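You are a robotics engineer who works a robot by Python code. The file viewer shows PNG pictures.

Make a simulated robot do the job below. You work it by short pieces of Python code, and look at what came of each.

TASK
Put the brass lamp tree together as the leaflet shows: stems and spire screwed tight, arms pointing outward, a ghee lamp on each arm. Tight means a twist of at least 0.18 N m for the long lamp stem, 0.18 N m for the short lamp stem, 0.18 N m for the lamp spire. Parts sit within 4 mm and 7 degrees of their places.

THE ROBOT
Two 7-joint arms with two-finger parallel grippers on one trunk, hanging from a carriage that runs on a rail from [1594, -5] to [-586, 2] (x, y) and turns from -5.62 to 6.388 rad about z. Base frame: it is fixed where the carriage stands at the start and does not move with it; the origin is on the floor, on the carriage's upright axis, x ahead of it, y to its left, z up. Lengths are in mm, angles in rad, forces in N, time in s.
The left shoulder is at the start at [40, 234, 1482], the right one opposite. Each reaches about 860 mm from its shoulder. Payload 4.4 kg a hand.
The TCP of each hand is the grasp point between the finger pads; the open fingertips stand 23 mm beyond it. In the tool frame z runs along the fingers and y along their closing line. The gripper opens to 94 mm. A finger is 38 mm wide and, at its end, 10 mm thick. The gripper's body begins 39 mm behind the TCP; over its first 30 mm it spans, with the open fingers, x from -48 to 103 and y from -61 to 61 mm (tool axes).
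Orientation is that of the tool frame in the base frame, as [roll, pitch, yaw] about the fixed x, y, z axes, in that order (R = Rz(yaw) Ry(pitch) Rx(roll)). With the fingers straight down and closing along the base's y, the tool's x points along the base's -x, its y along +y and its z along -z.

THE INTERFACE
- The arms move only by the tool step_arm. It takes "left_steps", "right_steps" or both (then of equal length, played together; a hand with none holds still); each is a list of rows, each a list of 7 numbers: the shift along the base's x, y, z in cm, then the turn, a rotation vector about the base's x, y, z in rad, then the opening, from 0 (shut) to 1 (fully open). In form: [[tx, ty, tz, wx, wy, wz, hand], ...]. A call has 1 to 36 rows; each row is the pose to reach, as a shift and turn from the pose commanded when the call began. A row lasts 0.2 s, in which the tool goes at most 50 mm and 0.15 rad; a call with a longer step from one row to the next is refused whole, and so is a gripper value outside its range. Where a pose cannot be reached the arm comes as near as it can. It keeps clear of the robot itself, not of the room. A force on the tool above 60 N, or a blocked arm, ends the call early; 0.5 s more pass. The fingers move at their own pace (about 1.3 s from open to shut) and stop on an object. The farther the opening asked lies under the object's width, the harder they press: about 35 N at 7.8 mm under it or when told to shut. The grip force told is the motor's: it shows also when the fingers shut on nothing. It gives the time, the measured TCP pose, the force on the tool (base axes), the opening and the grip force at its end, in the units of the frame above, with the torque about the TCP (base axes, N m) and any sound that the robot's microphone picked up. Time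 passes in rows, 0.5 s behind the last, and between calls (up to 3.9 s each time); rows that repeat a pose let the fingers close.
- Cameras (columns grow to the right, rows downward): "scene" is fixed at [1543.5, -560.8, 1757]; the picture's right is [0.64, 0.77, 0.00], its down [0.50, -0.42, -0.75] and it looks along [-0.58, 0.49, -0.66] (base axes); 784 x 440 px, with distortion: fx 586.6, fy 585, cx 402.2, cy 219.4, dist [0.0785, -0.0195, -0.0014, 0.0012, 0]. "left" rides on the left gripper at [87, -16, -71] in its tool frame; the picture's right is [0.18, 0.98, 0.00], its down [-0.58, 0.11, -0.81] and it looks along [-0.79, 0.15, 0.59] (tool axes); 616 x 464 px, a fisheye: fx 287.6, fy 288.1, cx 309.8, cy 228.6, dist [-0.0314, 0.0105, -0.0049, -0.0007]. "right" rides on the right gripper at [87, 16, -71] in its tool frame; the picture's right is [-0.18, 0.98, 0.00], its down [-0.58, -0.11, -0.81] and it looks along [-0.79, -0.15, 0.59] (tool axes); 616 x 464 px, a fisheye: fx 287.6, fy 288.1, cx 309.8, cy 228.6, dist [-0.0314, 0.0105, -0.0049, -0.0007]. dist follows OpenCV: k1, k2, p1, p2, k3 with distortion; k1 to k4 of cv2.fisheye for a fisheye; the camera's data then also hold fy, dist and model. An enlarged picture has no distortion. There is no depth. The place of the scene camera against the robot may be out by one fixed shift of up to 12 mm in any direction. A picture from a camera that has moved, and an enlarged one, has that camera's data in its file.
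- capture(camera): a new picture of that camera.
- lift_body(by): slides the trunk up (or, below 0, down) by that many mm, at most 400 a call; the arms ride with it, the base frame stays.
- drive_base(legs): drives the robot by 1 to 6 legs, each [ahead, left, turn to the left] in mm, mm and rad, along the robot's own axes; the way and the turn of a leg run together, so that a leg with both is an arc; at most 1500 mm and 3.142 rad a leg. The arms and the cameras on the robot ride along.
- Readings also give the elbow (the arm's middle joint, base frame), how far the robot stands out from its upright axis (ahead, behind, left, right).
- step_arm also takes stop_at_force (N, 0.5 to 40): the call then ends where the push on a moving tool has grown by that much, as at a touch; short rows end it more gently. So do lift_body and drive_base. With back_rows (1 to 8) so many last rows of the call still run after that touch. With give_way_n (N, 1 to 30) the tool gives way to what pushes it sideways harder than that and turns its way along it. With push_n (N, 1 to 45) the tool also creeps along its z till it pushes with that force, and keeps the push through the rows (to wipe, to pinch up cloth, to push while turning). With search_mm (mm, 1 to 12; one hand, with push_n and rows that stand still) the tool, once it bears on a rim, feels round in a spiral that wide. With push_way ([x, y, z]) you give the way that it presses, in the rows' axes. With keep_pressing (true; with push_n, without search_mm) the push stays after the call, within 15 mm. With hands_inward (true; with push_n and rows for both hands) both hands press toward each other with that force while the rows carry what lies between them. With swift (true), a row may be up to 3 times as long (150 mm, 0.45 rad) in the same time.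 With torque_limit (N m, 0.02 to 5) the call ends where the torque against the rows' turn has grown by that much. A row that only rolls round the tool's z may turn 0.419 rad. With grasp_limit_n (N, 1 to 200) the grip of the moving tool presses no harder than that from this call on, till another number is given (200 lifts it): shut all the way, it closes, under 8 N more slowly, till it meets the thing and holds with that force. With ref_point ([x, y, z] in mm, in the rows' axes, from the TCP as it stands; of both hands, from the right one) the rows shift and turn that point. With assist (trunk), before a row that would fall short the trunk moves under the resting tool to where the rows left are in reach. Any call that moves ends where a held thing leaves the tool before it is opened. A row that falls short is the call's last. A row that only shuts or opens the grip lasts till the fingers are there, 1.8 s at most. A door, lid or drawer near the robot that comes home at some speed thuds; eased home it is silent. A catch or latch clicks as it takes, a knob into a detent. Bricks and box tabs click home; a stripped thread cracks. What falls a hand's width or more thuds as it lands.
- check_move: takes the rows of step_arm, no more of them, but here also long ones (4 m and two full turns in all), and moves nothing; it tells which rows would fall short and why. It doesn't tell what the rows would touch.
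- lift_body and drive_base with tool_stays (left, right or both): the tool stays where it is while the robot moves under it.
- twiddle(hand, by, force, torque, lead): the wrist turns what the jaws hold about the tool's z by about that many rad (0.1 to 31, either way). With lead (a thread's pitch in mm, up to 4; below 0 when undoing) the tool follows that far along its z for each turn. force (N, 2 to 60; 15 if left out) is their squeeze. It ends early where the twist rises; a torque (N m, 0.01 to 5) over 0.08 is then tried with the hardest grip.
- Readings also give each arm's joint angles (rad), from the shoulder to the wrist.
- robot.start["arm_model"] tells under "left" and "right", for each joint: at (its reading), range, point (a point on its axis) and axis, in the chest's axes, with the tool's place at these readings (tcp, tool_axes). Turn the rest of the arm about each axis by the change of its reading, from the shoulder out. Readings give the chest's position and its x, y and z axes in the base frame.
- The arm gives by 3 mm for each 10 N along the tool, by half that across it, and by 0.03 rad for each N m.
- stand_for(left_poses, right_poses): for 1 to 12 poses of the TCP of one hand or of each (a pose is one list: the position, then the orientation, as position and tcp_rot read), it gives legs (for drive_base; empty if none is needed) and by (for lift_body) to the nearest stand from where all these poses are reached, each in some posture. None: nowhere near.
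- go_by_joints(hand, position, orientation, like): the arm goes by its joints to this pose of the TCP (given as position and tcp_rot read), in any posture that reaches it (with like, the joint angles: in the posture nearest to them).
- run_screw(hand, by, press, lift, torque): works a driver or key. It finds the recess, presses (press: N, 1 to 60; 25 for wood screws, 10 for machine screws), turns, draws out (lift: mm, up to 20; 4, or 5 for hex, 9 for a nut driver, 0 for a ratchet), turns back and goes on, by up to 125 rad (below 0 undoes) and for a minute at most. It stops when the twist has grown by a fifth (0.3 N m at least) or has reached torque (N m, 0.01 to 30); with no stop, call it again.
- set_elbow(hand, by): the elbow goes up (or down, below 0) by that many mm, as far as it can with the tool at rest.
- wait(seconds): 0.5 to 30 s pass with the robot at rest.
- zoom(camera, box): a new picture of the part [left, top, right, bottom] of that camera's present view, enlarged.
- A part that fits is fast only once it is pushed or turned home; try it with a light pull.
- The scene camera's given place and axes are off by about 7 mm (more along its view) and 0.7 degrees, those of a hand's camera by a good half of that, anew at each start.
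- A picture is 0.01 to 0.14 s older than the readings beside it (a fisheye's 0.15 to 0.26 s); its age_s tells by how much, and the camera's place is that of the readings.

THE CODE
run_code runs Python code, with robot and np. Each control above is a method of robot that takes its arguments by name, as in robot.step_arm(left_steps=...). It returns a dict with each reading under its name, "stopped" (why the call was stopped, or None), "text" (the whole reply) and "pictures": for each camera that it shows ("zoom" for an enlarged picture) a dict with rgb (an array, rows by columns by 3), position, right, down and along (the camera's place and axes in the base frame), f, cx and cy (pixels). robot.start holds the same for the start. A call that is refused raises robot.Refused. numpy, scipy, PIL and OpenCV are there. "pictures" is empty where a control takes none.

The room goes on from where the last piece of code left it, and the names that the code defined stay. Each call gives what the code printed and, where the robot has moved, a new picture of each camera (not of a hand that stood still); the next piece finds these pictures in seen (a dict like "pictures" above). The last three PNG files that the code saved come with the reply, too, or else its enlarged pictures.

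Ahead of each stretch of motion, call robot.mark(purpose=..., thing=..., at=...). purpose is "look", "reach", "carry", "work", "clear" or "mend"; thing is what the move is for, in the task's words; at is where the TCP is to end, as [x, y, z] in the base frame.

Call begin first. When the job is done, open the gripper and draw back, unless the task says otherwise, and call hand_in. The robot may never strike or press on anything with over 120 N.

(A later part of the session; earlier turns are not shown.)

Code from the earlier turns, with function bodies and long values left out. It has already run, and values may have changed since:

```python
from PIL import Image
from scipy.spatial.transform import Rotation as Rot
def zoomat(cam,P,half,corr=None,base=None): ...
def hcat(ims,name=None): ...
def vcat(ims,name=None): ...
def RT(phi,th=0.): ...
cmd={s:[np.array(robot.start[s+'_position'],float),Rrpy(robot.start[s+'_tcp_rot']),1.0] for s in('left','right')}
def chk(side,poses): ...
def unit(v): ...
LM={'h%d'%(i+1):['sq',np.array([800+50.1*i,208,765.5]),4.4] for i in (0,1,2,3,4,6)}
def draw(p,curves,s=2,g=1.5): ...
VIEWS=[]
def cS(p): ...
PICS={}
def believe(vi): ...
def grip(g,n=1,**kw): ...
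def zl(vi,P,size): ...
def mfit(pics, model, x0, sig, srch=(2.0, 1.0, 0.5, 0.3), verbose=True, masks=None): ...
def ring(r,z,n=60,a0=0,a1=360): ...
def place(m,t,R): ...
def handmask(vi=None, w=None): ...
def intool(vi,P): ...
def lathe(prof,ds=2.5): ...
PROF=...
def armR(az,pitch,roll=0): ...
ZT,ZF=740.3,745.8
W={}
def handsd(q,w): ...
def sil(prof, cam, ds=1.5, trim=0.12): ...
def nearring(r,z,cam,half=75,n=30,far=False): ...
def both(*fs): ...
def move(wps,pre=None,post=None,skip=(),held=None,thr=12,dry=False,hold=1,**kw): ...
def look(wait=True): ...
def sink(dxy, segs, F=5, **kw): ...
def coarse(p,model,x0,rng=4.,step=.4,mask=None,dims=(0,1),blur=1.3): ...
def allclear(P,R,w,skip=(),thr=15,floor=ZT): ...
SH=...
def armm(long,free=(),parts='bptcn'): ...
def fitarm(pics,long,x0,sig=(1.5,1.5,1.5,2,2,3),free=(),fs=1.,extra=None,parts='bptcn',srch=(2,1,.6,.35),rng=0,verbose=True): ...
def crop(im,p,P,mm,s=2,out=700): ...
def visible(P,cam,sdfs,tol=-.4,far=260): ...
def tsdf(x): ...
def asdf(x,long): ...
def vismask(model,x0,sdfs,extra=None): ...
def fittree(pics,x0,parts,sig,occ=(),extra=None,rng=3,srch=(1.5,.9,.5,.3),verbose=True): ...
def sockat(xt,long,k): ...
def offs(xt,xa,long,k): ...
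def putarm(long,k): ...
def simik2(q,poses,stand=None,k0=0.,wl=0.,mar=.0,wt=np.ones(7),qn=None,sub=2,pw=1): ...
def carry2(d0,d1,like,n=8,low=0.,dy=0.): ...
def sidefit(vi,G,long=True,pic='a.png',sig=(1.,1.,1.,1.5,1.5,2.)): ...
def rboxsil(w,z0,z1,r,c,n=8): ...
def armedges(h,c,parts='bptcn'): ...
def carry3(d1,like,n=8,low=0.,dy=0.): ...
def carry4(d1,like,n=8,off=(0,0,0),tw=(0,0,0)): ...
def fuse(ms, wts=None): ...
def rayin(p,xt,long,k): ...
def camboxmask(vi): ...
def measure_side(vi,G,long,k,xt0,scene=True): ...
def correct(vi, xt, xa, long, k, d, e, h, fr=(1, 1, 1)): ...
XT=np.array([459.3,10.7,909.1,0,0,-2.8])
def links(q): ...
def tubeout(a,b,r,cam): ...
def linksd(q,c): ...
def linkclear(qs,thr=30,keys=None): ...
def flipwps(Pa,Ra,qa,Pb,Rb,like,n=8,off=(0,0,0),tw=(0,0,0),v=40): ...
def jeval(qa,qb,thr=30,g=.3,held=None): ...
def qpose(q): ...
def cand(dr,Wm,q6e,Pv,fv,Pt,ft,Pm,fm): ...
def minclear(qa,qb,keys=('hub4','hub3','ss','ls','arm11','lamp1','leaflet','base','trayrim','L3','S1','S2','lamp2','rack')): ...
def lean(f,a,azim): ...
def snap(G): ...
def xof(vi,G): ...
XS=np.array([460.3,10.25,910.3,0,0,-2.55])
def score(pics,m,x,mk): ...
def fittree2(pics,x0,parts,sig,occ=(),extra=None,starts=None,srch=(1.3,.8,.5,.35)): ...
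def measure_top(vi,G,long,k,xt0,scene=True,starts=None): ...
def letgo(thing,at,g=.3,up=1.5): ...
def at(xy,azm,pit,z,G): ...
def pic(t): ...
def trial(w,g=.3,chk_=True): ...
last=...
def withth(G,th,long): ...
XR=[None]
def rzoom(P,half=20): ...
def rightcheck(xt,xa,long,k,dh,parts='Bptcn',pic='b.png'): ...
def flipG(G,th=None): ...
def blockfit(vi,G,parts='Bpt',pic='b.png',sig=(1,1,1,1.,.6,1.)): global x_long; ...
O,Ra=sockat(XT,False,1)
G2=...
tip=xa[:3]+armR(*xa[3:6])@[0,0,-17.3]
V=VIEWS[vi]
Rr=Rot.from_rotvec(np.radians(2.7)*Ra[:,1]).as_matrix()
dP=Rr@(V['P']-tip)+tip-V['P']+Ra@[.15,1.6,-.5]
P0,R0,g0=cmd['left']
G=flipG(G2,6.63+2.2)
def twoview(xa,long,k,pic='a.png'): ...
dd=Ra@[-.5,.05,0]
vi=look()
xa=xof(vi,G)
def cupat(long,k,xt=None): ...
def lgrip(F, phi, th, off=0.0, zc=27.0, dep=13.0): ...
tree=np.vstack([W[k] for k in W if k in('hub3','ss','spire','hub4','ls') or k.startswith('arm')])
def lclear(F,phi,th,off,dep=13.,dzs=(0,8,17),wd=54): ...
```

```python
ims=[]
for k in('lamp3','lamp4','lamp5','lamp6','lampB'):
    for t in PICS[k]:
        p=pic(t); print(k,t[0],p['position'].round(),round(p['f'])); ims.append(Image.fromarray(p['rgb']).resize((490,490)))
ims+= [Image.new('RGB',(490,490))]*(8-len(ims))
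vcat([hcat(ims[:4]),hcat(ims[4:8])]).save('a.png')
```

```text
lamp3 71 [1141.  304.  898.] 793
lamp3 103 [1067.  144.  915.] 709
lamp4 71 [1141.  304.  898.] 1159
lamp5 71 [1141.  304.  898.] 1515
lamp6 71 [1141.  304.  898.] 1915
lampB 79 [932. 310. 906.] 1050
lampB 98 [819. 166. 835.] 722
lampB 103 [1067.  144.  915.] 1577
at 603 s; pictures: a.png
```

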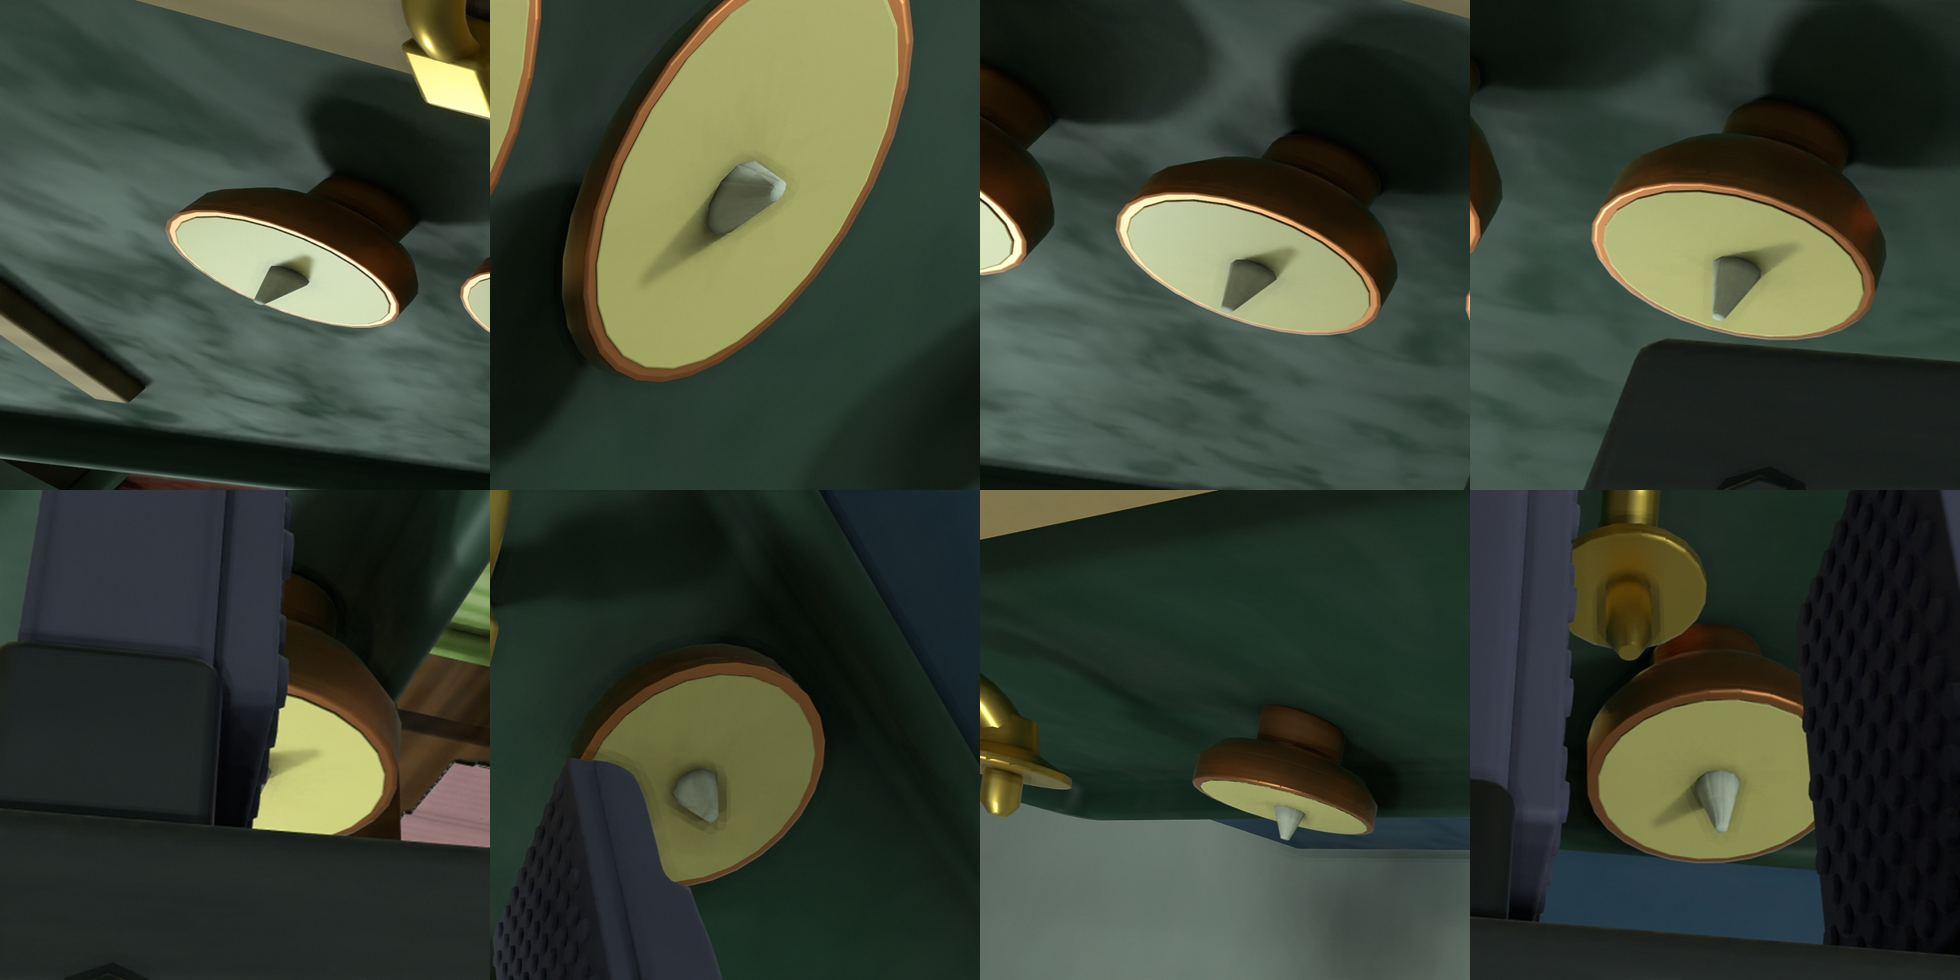

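```python
LS=dict(rg=20.,zg=30.,rb=21.8,zb=23.,zt=29.6,rm=16.,zm=14.,rf=10.,zf=10.,rw=3.4,hw=39.)
def lampR(a,b): return Rot.from_rotvec(np.radians([a,b,0])).as_matrix()
def lampprof(h): return [(h['rf'],0),(h['rf'],h['zf']),(h['rm'],h['zm']),(h['rb'],h['zb']),(h['rb'],h['zt'])]
def lampsdf(q,h=None):
    h=h or LS; pr=np.array(lampprof(h)); r=np.hypot(q[:,0],q[:,1]); rr=np.interp(q[:,2],pr[:,1],pr[:,0]); d=np.maximum(np.maximum((r-rr)*.8,-q[:,2]),q[:,2]-h['zg'])
    return np.minimum(d,np.maximum(np.maximum(r-np.interp(q[:,2],[h['zg'],h['hw']],[h['rw'],1.]),q[:,2]-h['hw']),h['zg']-1-q[:,2]))
def lampedges(h,c,parts):
    L=[]
    if 'g' in parts: L.append(ring(h['rg'],h['zg'],72))
    if 'r' in parts: L.append(nearring(h['rb'],h['zt'],c,62,24,far=c[2]>h['zt']))
    if 'b' in parts: L.append(sil([(h['rb'],h['zb']),(h['rb'],h['zt'])],c,1.2))
    if 'f' in parts: L.append(sil([(h['rf'],0),(h['rf'],h['zf'])],c,1.)); L.append(nearring(h['rf'],0,c,70,24,far=c[2]<0))
    if 'm' in parts: L.append(sil([(h['rm'],h['zm']),(h['rb'],h['zb'])],c,1.5))
    if 'w' in parts: L.append(sil([(h['rw'],h['zg']),(1.1,h['hw'])],c,1.2))
    return np.concatenate([l[0] for l in L]),np.concatenate([l[1] for l in L])
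def lampm(free=(),parts='grbfw'):
    def m(x,cam):
        h=dict(LS); h.update(zip(free,x[5:])); R=lampR(x[3],x[4]); return place(lampedges(h,R.T@(cam-x[:3]),parts),x[:3],R)
    return m
def lsdf(x): R=lampR(x[3],x[4]); return lambda Q: lampsdf((Q-x[:3])@R)
def fitlamp(pics,x0,sig=(2,2,1,.5,.5),free=(),fs=.7,extra=None,parts='grbfw',rng=3,srch=(1.5,.9,.5,.3),verbose=True):
    m=lampm(free,parts); x=np.r_[x0[:5],[LS[k] for k in free]]; extra=extra or [None]*len(pics)
    if rng: x=coarse(pics[0],lampm(free,'g' if pics[0]['position'][2]>x[2]+60 and 'g' in parts else parts),x,rng,mask=extra[0])
    mk=[vismask(m,x,[(lsdf(x),-.5)],e) for e in extra]
    x=mfit(pics,m,x,np.r_[sig,[fs]*len(free)],srch=srch,masks=mk,verbose=verbose); ims=[]
    for p,k in zip(pics,mk): Pp=m(x,p['position'])[0]; ims.append(draw(p,[Pp[k(Pp,p)]],2))
    return x,ims
ims=[]; fr=('rg','zg','rb','zt','rf','rw')
for k,i in(('lampB',1),('lamp4',0),('lamp5',0),('lamp3',0)):
    p=pic(PICS[k][i]); x0=np.r_[LM[k][1][:2],ZF,0,0]
    x,im=fitlamp([p],x0,(3,3,.3,.4,.4),rng=4,verbose=False); x,im=fitlamp([p],x,(3,3,.3,.4,.4),free=fr,rng=0); ims.append(crop(im[0],p,x[:3]+[0,0,20],30,out=800))
vcat([hcat(ims[:2]),hcat(ims[2:])]).save('a.png')
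```

```text
fit [1025.36  297.25  745.67    0.14   -0.08   20.05   29.39   21.92   28.91   10.41    3.78] +- [0.66 0.42 0.28 0.12 0.15 0.09 0.11 0.11 0.13 0.07 0.15] n 161 inl 0.95
Traceback (most recent call last):
  File "code249", line 31, in <module>
    x,im=fitlamp([p],x0,(3,3,.3,.4,.4),rng=4,verbose=False); x,im=fitlamp([p],x,(3,3,.3,.4,.4),free=fr,rng=0); ims.append(crop(im[0],p,x[:3]+[0,0,20],30,out=800))
                                                                  ~~~~~~~^^^^^^^^^^^^^^^^^^^^^^^^^^^^^^^^^^^^
  File "code249", line 25, in fitlamp
    x=mfit(pics,m,x,np.r_[sig,[fs]*len(free)],srch=srch,masks=mk,verbose=verbose); ims=[]
  File "code30", line 20, in mfit
    if mk is not None: ok&=mk(P,p)
                       ^^^^^^^^^^^
ValueError: operands could not be broadcast together with shapes (166,) (164,) (166,)
at 603 s; pictures: none, as the robot has not moved
```

```python
def siln(a,b,c,n): return sil([a,b],c,np.hypot(a[0]-b[0],a[1]-b[1])/(n+.5))
def lampedges(h,c,parts):
    L=[]
    if 'g' in parts: L.append(ring(h['rg'],h['zg'],72))
    if 'r' in parts: L.append(nearring(h['rb'],h['zt'],c,62,24,far=c[2]>h['zt']))
    if 'b' in parts: L.append(siln((h['rb'],h['zb']),(h['rb'],h['zt']),c,6))
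    if 'f' in parts: L.append(siln((h['rf'],0),(h['rf'],h['zf']),c,9)); L.append(nearring(h['rf'],0,c,70,24,far=c[2]<0))
    if 'm' in parts: L.append(siln((h['rm'],h['zm']),(h['rb'],h['zb']),c,7))
    if 'w' in parts: L.append(siln((h['rw'],h['zg']),(1.1,h['hw']),c,7))
    return np.concatenate([l[0] for l in L]),np.concatenate([l[1] for l in L])
LS.update(zg=29.4,zt=29.,rb=21.9,rf=10.4,rw=3.7,zb=22.5)
ims=[]; fr=('rg','zg','rb','zt','rf','rw','rm')
for k,i in(('lampB',1),('lamp4',0),('lamp5',0),('lamp3',0)):
    p=pic(PICS[k][i]); x0=np.r_[LM[k][1][:2],ZF,0,0]
    x,im=fitlamp([p],x0,(3,3,.3,.4,.4),rng=4,verbose=False); x,im=fitlamp([p],x,(3,3,.3,.4,.4),free=fr,rng=0,parts='grbfwm'); ims.append(crop(im[0],p,x[:3]+[0,0,20],30,out=800))
vcat([hcat(ims[:2]),hcat(ims[2:])]).save('a.png')
```

```text
fit [1025.55  297.34  745.63    0.18   -0.13   20.05   29.4    21.95   28.88   10.44    3.83   16.3 ] +- [0.65 0.42 0.27 0.12 0.15 0.09 0.11 0.09 0.13 0.07 0.13 0.18] n 173 inl 0.97
fit [1042.34  116.06  745.85   -0.6     0.36   20.39   29.7    21.89   28.9    10.45    3.58   17.28] +- [0.2  0.38 0.29 0.18 0.12 0.1  0.1  0.06 0.11 0.05 0.08 0.13] n 169 inl 0.74
fit [1102.44  116.09  746.04   -0.22    0.12   20.33   29.89   21.85   29.01   10.41    2.97   17.39] +- [0.09 0.38 0.29 0.2  0.09 0.1  0.1  0.06 0.1  0.06 0.11 0.13] n 169 inl 0.67
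fit [982.39 116.42 745.84  -0.4    0.54  20.32  29.59  21.84  28.87  10.39   3.68  16.36] +- [0.34 0.4  0.29 0.17 0.15 0.1  0.12 0.07 0.13 0.06 0.09 0.21] n 174 inl 0.74
at 603 s; pictures: a.png
```

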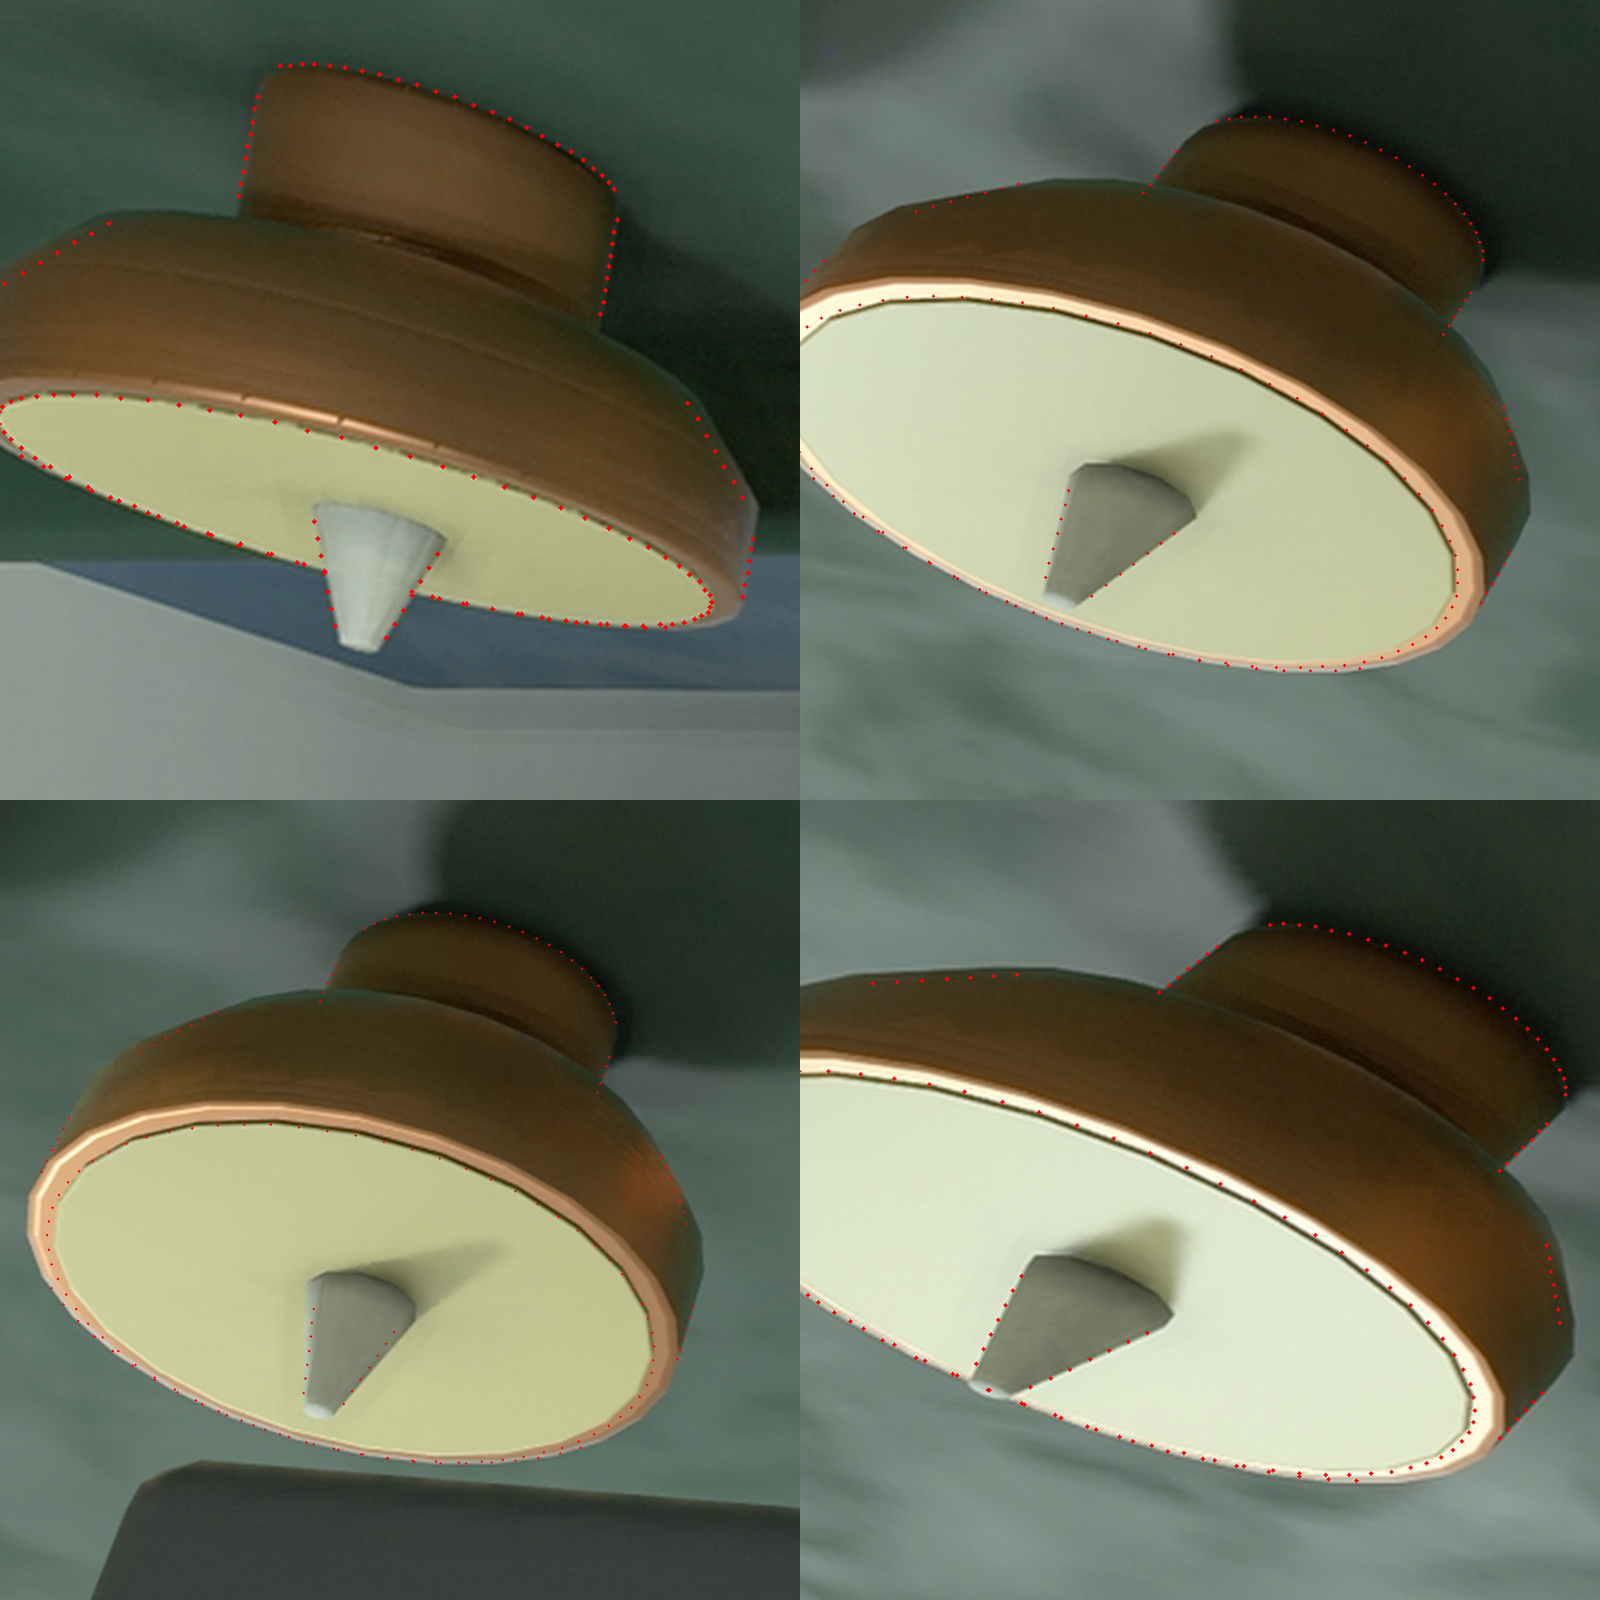

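```python
LS.update(rg=20.1,zg=29.5,rb=21.9,zt=28.9,rf=10.42,rw=3.7,rm=16.5,zb=22.)
LAMP={'lamp1':[683.6,5.,ZT],'lamp2':[866.3,109.5,ZF],'lamp3':[982.4,116.7,ZF],'lamp4':[1042.3,116.3,ZF],'lamp5':[1102.4,116.2,ZF],'lamp6':[1189.5,127,ZF],'lampB':[1025.4,297.2,ZF]}
LC=lathe([(0.1,0),(10.4,0),(10.4,10),(16.5,14),(22,22),(22,29.5),(12,29.6),(3.7,29.6),(1,39)])
for k,v in LAMP.items(): W[k]=LC+v
def lgrip(F,phi,th,off=0.,zc=25.5,dep=14.):
    R=RT(phi,th); return np.array(F,float)+[0,0,zc]-R@[-off,0,23-dep],R
P0,R0,g0=cmd['left']; q0=last['left_joint angles']; zt=-R0[:,2]
lk='lamp1'; PH,TH,OFF=-70,16,0.
Pg,Rg=lgrip(LAMP[lk],PH,TH,OFF); Pp=Pg-Rg[:,2]*15+[0,0,28]; print(Pg,allclear(Pg,Rg,60))
out=P0+zt*44+[0,0,1.5]
w=[dict(P=out,R=R0,v=16,b=12),dict(P=np.array([510,85,1090.]),R=RT(-66,-3),v=30,b=35),dict(P=np.array([640,60,1010.]),R=RT(-68,5),g=.5,b=50),dict(P=Pp+[0,5,50],R=Rg,g=.65,b=30),dict(P=Pp,R=Rg,v=22)]
ps=trial(w)
assert 'every row' in chk('left',ps)
r=letgo('short lamp arm',out)
robot.mark(purpose='reach',thing='ghee lamp',at=[float(v) for v in np.round(Pg)])
r=move(w,thr=14)
def seelamp(F,sig=(2,2,.7,.4,.4),rng=3,pic='b.png',parts='grbfw'):
    global vi
    vi=look(); p=zl(vi,np.array(F[:3])+[0,0,20],27); x,im=fitlamp([p],np.r_[F,0,0][:5],sig,extra=[handmask(vi)],rng=rng,parts=parts)
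    if pic: im[0].resize((800,800)).save(pic)
    V=VIEWS[vi]; Rl=lampR(*x[3:5]); print('  band middle in tool',intool(vi,x[:3]+Rl@[0,0,25.5]).round(2),'axis in tool',(V['R'].T@Rl[:,2]).round(3)); return x
x=seelamp(LAMP[lk])
Image.fromarray(rzoom(XT[:3]+[0,0,70],26)['rgb']).rotate(180).resize((900,900),Image.BICUBIC).save('a.png')
```

```text
[684.45   2.67 774.45] ('tip 6.8 cam 61.3 wall 522', [('lamp1', 'finger', 8.0)])
  clearances: [('arm01', 'finger', 6.6, 0)] rows 17
  q3 [0.78 0.84 0.84 0.77 0.64 0.53 0.46 0.41 0.38] 
  q2 [0.62 0.63 0.56 0.44 0.27 0.12 0.05 0.06 0.08] 
  ely [-161. -166. -183. -205. -228. -240. -236. -223. -208.] q7 end -0.35
every row is in reach
  clearances: [('arm01', 'finger', 6.6, 0)] rows 17
t 612.3   | [684.9  -2.4 815. ] meas-cmd [-0.96 -1.18 -1.87] mrad [-2. -4.  6.] F [-0.3, 0.3, -0.1] T [0.0, 0.02, 0.0] w 61.5 gf 0.1 
    q [-0.777, 0.082, 0.382, 1.436, 0.607, -0.506, -0.344] el [826.4, -208.7, 1221.4]
fit [682.61   5.17 740.71   0.19   0.07] +- [0.06 0.08 0.08 0.07 0.08] n 146 inl 0.81
  band middle in tool [ 6.4  -0.55 49.89] axis in tool [-0.27 -0.   -0.96]
at 613 s; pictures: scene, left, b.png, a.png
```

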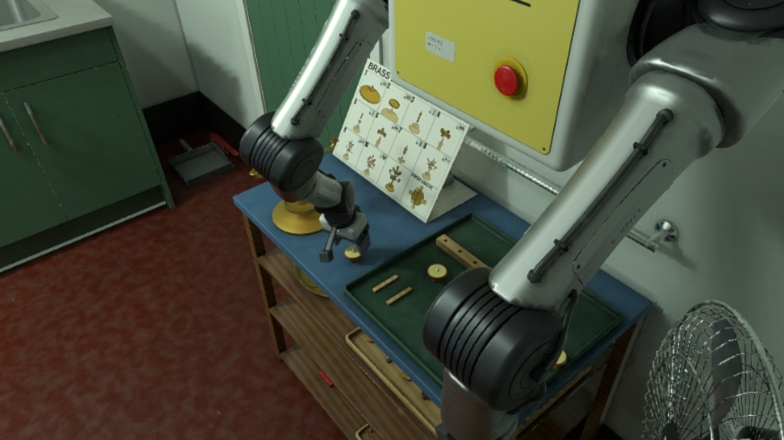

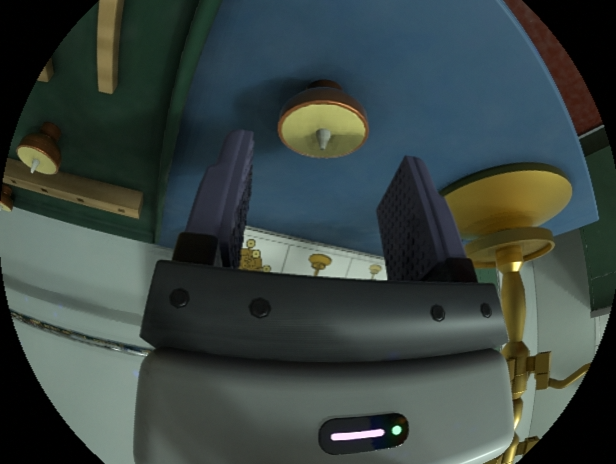

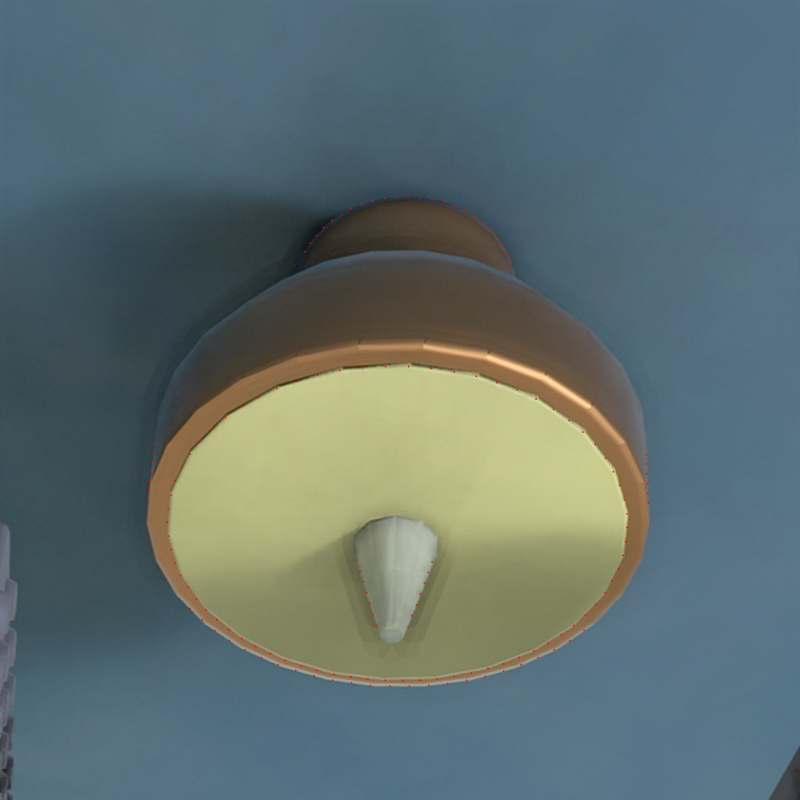

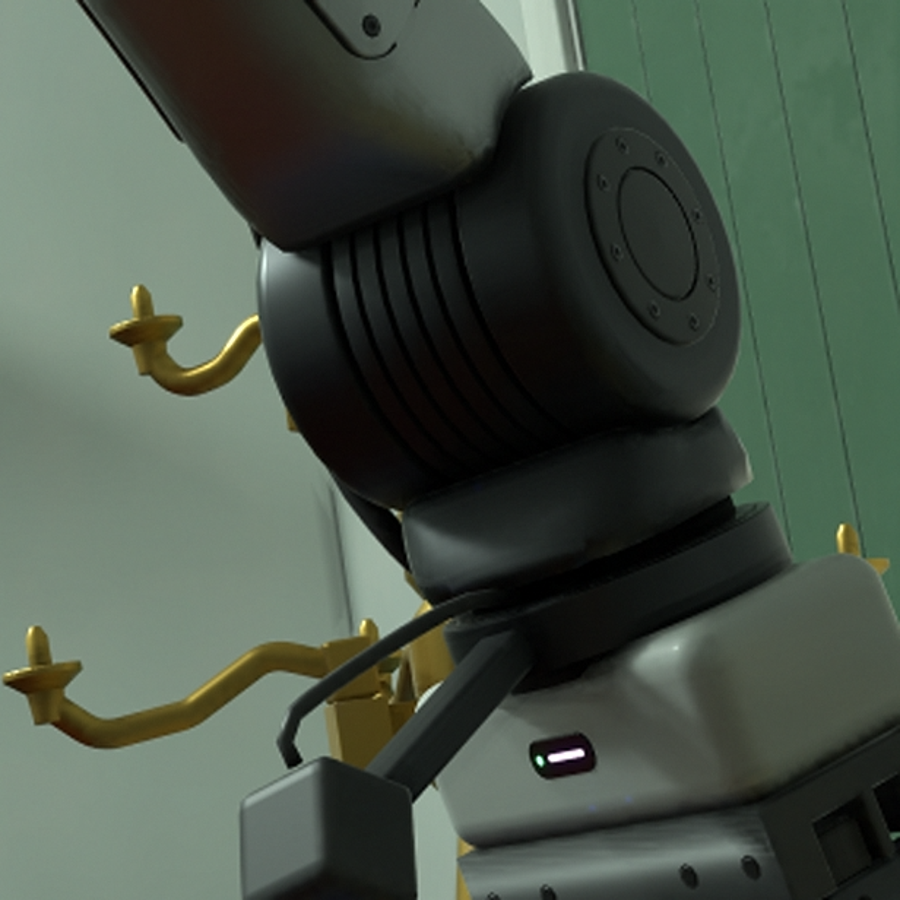

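```python
def takelamp(lk,x,PH,TH,OFF=0.,g=.58,dep=14.):
    global r
    LAMP[lk]=list(x[:3]); W[lk]=LC+x[:3]; believe(vi); Pg,Rg=lgrip(x[:3],PH,TH,OFF,dep=dep)
    r=move([dict(P=Pg+[0,0,22],R=Rg,g=g,v=12,b=8),dict(P=Pg,v=8)],stop_at_force=4)
    if r['stopped']: return None
    r=grip(0.,grasp_limit_n=22); W.pop(lk,None)
    xx=seelamp(x[:3],sig=(1.5,1.5,1.5,1,1),rng=2); return heldlamp(xx)
def heldlamp(xx):
    V=VIEWS[vi]; return V['R'].T@(xx[:3]-V['P']),V['R'].T@lampR(*xx[3:5])
GL=takelamp(lk,x,PH,TH); print(GL[0].round(2))
```

```text
clearances: [('lamp1', 'finger', 5.3, 2), ('floor', 'finger', 7.2, 4)] rows 5
t 615.0   | [684.9   3.5 773.9] meas-cmd [ 1.44  0.67 -0.96] mrad [-3. -2. -2.] F [-0.1, 0.2, 0.4] T [0.04, -0.01, -0.02] w 54.6 gf 0.1 
    q [-0.682, 0.133, 0.316, 1.23, 0.677, -0.396, -0.398] el [809.3, -177.8, 1202.5]
t 616.0   | [685.1   3.4 773.9] meas-cmd [ 1.64  0.57 -0.96] mrad [ 1.  1. -2.] F [1.4, -0.1, -0.2] T [0.02, 0.0, -0.01] w 43.0 gf 20.4 
    q [-0.682, 0.131, 0.316, 1.23, 0.675, -0.387, -0.4] el [812.4, -174.6, 1202.7]
    {'left_mean force': [0.12, 0.26, 0.02], 'right_mean force': [-0.05, -0.07, 0.29]}
fit [684.23   6.37 740.51   0.47   0.28] +- [0.06 0.08 0.05 0.07 0.08] n 147 inl 0.8
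  band middle in tool [ 0.15 -0.14  8.33] axis in tool [-0.27 -0.   -0.96]
[ 7.07 -0.13 32.87]
at 617 s; pictures: scene, left, b.png
```

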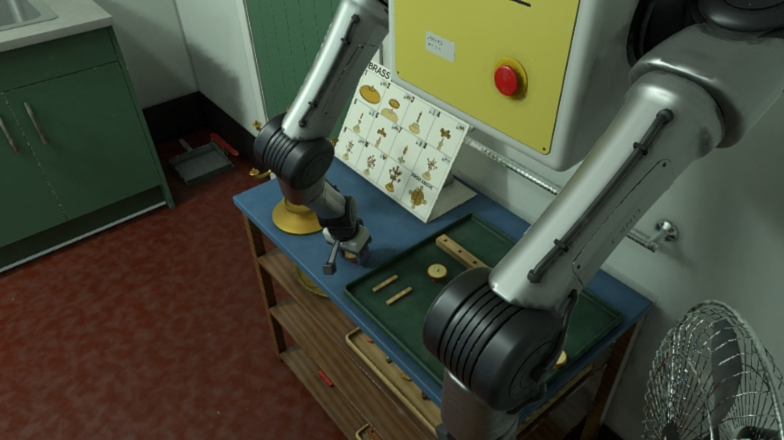

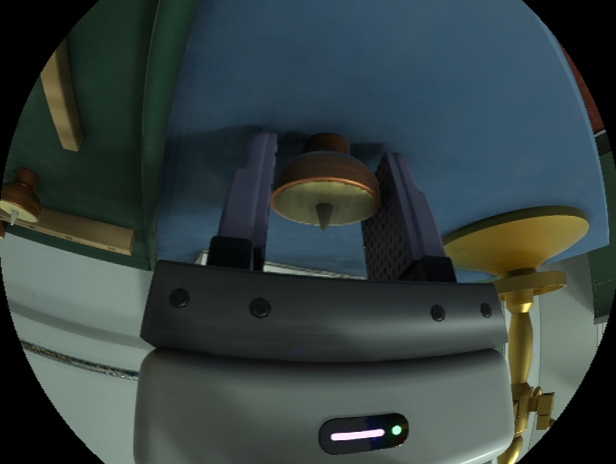

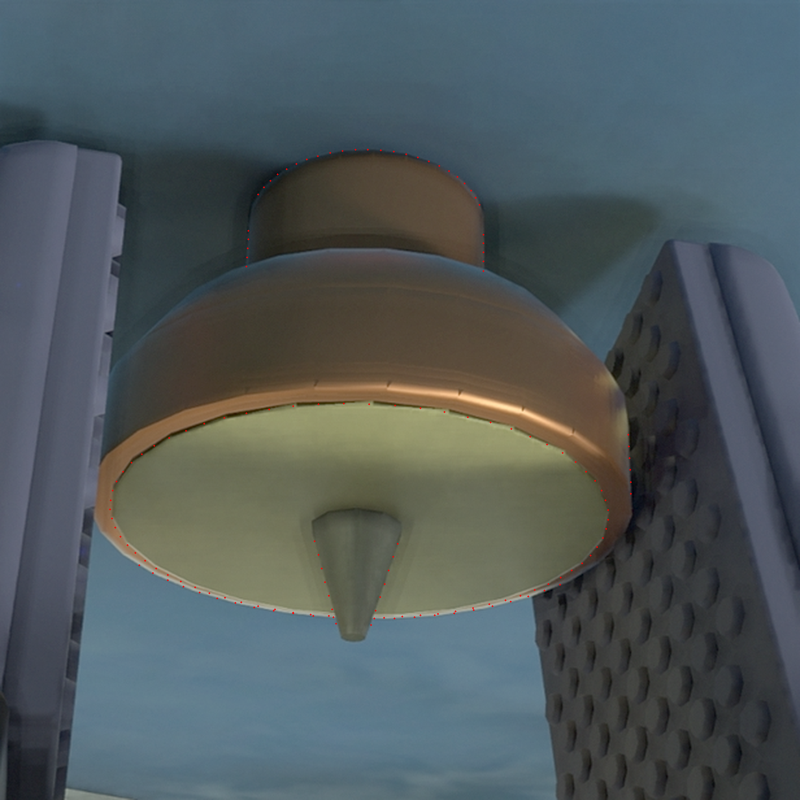

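```python
def lamptool(F,Rl,phi,GL):
    # tool pose that puts the lamp's foot at F, its axis along Rl's z, with the hand's yaw phi
    ax=GL[1][:,2]; R=RT(phi,np.degrees(np.arctan2(-ax[0],-ax[2]))); v=R@ax; c=np.cross(v,Rl[:,2]); R=Rot.from_rotvec(c).as_matrix()@R
    return np.array(F)-R@GL[0],R
def heldl(GL): return LC@GL[1].T+GL[0]
LG,K=True,3; F,Rc=cupat(LG,K); Pt,Rt=lamptool(F+[0,0,17],Rc,-70,GL); print(Pt,allclear(Pt,Rt,44,thr=25),allclear(Pt-[0,0,17],Rt,56,thr=25))
P0,R0,_=cmd['left']
w=[dict(P=P0+[0,0,14],R=R0,v=6,b=7),dict(P=np.array([650,-50,870.]),R=R0,v=34,b=45),dict(P=np.array([550,-120,1005.]),R=Rt,v=36,b=40),dict(P=Pt+[14,-8,16],R=Rt,v=28,b=12),dict(P=Pt,R=Rt,v=10)]
ps=move(w,held=heldl(GL),dry=True,thr=30); qs=simik2(last['left_joint angles'],ps); print(qs[::3].round(2)); linkclear(qs,40)
```

```text
[ 454.36 -104.32  978.71] ('tip 210.6 cam 264.0 wall 629', [('arm02', 'box', 21.7), ('arm13', 'finger', 24.3)]) ('tip 193.6 cam 247.0 wall 629', [('arm02', 'box', 17.5), ('arm13', 'finger', 18.9)])
  clearances: [('arm13', 'held', 4.1, 16), ('floor', 'held', 5.8, 0), ('floor', 'finger', 12.1, 0), ('arm13', 'finger', 13.3, 16), ('arm02', 'box', 21.7, 16)] rows 17
[[-0.7   0.12  0.33  1.26  0.66 -0.41 -0.39]
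 [-0.78  0.12  0.36  1.39  0.67 -0.46 -0.37]
 [-1.03  0.2   0.41  1.62  0.82 -0.5  -0.36]
 [-1.15  0.27  0.56  1.72  1.14 -0.55 -0.54]
 [-1.15  0.27  0.8   1.58  1.33 -0.77 -0.8 ]
 [-1.08  0.36  0.81  1.43  1.39 -0.79 -0.87]]
  links: [] elbow y max -182.0 q2 min 0.11
at 617 s; pictures: scene
```

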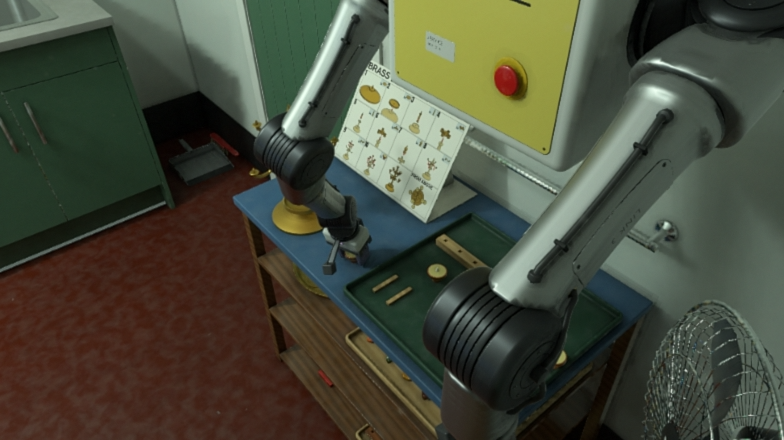

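```python
def armx(long,k):
    O,R=sockat(XT,long,k); return np.r_[O+[0,0,.15],Rot.from_matrix(R@armR(0,1.2,0)).as_euler('ZYX',degrees=True)]
def cupm(long,parts):
    # the arm's edges, posed by the cup's top: x = cup x,y,z, azimuth, pitch, roll
    m0=armm(long,(),parts); c=np.array([SH[long]['S'],0,SH[long]['Zc']])
    return lambda x,cam: m0(np.r_[x[:3]-armR(*x[3:6])@c,x[3:6]],cam)
def fitcup(p,long,xc,occ,extra,sig=(1.5,1.5,1.5,.5,.3,.3),rng=3,parts='tcnk',srch=(1.3,.8,.5,.3),near=45,verbose=True):
    m=cupm(long,parts); c=np.array([SH[long]['S'],0,SH[long]['Zc']]); toa=lambda x: np.r_[x[:3]-armR(*x[3:6])@c,x[3:6]]; x=np.array(xc,float)
    ex=lambda P,q: (extra(P,q) if extra else True)&(np.linalg.norm(P-x[:3],axis=1)<near)
    if rng: x=coarse(p,m,x,rng,mask=vismask(m,x,[(asdf(toa(x),long),None)]+occ,ex))
    mk=vismask(m,x,[(asdf(toa(x),long),None)]+occ,ex); x=mfit([p],m,x,sig,srch=srch,masks=[mk],verbose=verbose); Pp=m(x,p['position'])[0]
    return x,Pp[mk(Pp,p)]
def lampoff(long,k,GL,cams=('right','scene'),pic='a.png'):
    global vi
    vi=look(); V=VIEWS[vi]; F0=V['P']+V['R']@GL[0]; e=Rot.from_matrix(V['R']@GL[1]).as_matrix()[:,2]; t0=np.degrees([-e[1],e[0]])
    p=zl(vi,F0+[0,0,8],33); hm=handmask(vi); xl,_=fitlamp([p],np.r_[F0,t0],(1,1,1,1,1),extra=[hm],rng=1.5); GL2=heldlamp(xl); print('  foot in tool',GL2[0].round(2),'change',(GL2[0]-GL[0]).round(2))
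    F,Rc=cupat(long,k); xc0=np.r_[F,armx(long,k)[3:]]; xc,Pc=fitcup(p,long,xc0,[(lsdf(xl),.7)],hm)
    dh=xl[:3]-xc[:3]; uh=unit(p['position']-xc[:3]); print('  hand: foot - cup',dh.round(2),'ray',uh.round(2)); ml=lampm(); Pl=ml(xl,p['position'])[0]; Pl=Pl[vismask(ml,xl,[(lsdf(xl),-.5)],hm)(Pl,p)]
    ims=[draw(p,[Pc,Pl],2).resize((660,660))]; obs=[(dh,uh)]; cm=camboxmask(vi)
    for cam in cams:
        if cam=='right': q=rzoom(F+[0,0,15],16); sh=sockat(XR[0],long,k)[0]-sockat(XT,long,k)[0]; sr=(1.5,1,.7)
        else: q=zoomat('scene',F+[0,0,15],34,cS); sh=sockat(XS,long,k)[0]-sockat(XT,long,k)[0]; sr=(1.3,.8,.5)
        tv=lambda P,q_: cm(P-sh,dict(q_,position=q_['position']-sh))&visible(P-sh,q_['position']-sh,[(tsdf(XT),-.8)])
        x0=xc0.copy(); x0[:3]+=sh; xl0=np.r_[x0[:3]+dh,xl[3:]]
        try:
            c2,Pc2=fitcup(q,long,x0,[(lsdf(xl0),.7)],tv,rng=3,srch=sr,verbose=False); xl0[:3]=c2[:3]+dh
            l2,_=fitlamp([q],xl0,(1.5,1.5,1.5,.2,.2),extra=[tv],rng=2,parts='grbfm',srch=sr,verbose=False); m2=lampm((),'grbfm'); Pl=m2(l2,q['position'])[0]; Pl=Pl[vismask(m2,l2,[(lsdf(l2),-.5)],tv)(Pl,q)]
            d2=l2[:3]-c2[:3]; u=unit(q['position']-c2[:3]); e1=unit(np.cross([0,0,1],u)); e2=np.cross(u,e1); print('  %s - hand: across %.2f (dir %s) up %.2f  n %d %d'%(cam,(d2-dh)@e1,e1[:2].round(2),(d2-dh)@e2,len(Pc2),len(Pl)))
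            im=crop(draw(q,[Pc2,Pl],2),q,c2[:3]+[0,0,15],36,out=660); ims.append(im.rotate(180) if cam=='right' else im); obs.append((d2,u))
        except Exception as ex_: print(cam,'failed',ex_)
    hcat(ims).save(pic); return obs,GL2,xl,xc
def fuse3(obs,use=(0,1,2),wd=.15):
    A=np.zeros((3,3)); b=np.zeros(3)
    for i in use:
        d,u=obs[i]; M=np.eye(3)-np.outer(u,u)*(1-(wd if i==0 else 0)); A+=M; b+=M@d
    return np.linalg.solve(A,b)
robot.mark(purpose='carry',thing='ghee lamp',at=[float(v) for v in np.round(Pt-[0,0,17])])
r=move(w,held=heldl(GL),thr=20)
if not r['stopped']: obs,GL,xl,xc=lampoff(LG,K,GL)
```

```text
clearances: [('arm13', 'held', 4.1, 16), ('floor', 'held', 5.8, 0), ('floor', 'finger', 12.1, 0), ('arm13', 'finger', 13.3, 16)] rows 17
t 620.2   | [ 456.3 -102.5  978.4] meas-cmd [ 1.94  1.82 -0.31] mrad [ 1.  1. -3.] F [-0.3, -0.9, -0.2] T [-0.03, 0.03, 0.03] w 43.0 gf 19.8 
    q [-0.883, 0.239, 1.03, 1.403, 1.187, -1.018, -0.969] el [755.1, -232.6, 1268.2]
fit [455.74 -99.89 944.81   1.25  -0.06] +- [0.07 0.09 0.05 0.07 0.08] n 148 inl 0.75
  foot in tool [ 6.9  -0.02 33.23] change [-0.17  0.11  0.35]
fit [ 453.65 -100.29  928.29  -92.56    1.37    0.05] +- [0.15 0.23 0.25 0.18 0.21 0.21] n 102 inl 0.75
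  hand: foot - cup [ 2.09  0.4  16.52] ray [ 0.4  -0.64  0.66]
  right - hand: across 0.72 (dir [0.16 0.99]) up -0.85  n 108 75
  scene - hand: across 0.39 (dir [0.39 0.92]) up -0.69  n 100 58
at 621 s; pictures: scene, left, a.png
```

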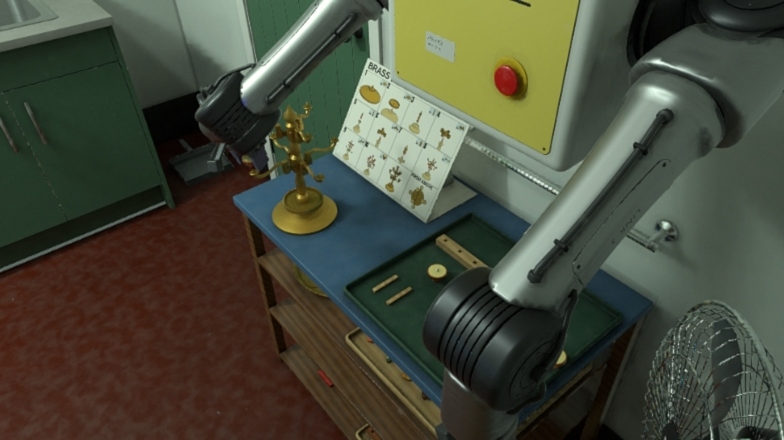

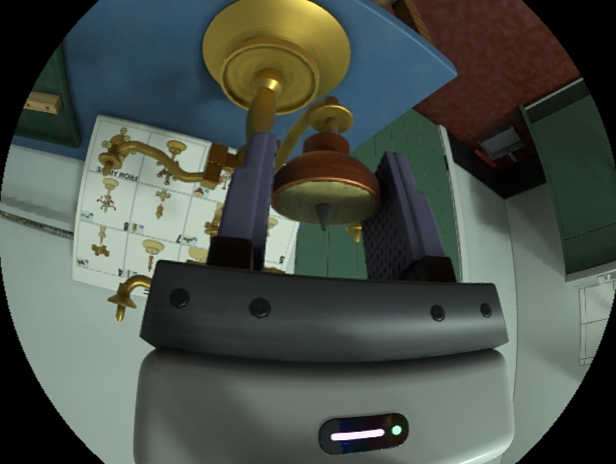

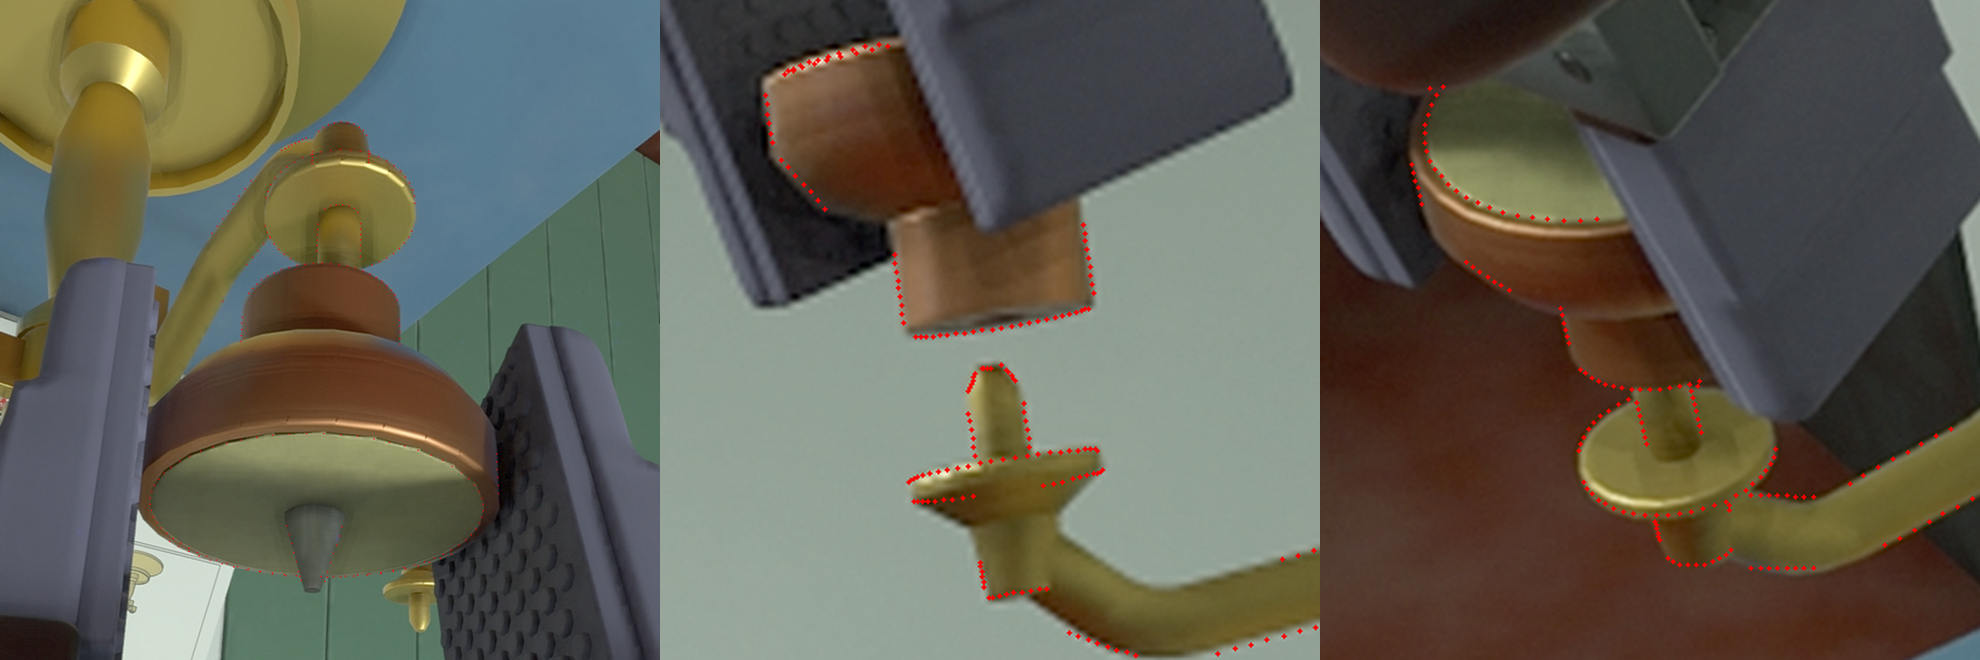

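```python
d=fuse3(obs); print(d); cor=-(d[:2]-Rc[:2,2]*11); print(cor)
robot.mark(purpose='work',thing='ghee lamp',at=[float(v) for v in np.round(Pt-[0,0,17])])
r=sink([cor[0],cor[1],-1.5],[(2,2.),(5,1.),(d[2]-8.5+4,1.4)],F=4)
obs,GL,xl,xc=lampoff(LG,K,GL); print(fuse3(obs))
```

```text
[ 1.9   0.97 15.73]
[-1.91 -1.2 ]
t 624.8 STOP: stopped in row 17 (left hand): the force on the tool changed by as much as was asked; the commanded pose now lies on the row's line, as far along as the tool got | [ 453.8 -104.9  962.3] meas-cmd [ 1.02  0.41 -0.12] mrad [ 2.  1. -4.] F [1.0, 1.0, 2.0] T [0.03, -0.01, 0.01] w 43.0 gf 19.8 
    q [-0.853, 0.251, 1.018, 1.335, 1.194, -0.993, -1.011] el [749.1, -225.0, 1264.1]
    went -16.4
fit [ 453.23 -102.18  928.71    1.39   -0.07] +- [0.08 0.1  0.06 0.08 0.08] n 148 inl 0.77
  foot in tool [ 7.11 -0.15 33.  ] change [ 0.21 -0.14 -0.22]
fit [ 453.01 -101.    927.56  -92.33    1.35   -0.1 ] +- [0.38 0.68 0.67 0.22 0.23 0.22] n 58 inl 0.76
  hand: foot - cup [ 0.22 -1.18  1.15] ray [ 0.42 -0.69  0.59]
  right - hand: across 0.48 (dir [0.16 0.99]) up -0.20  n 75 70
  scene - hand: across 0.70 (dir [0.39 0.92]) up -0.96  n 50 55
[ 0.48 -0.79  0.71]
at 631 s; pictures: scene, left, a.png
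```

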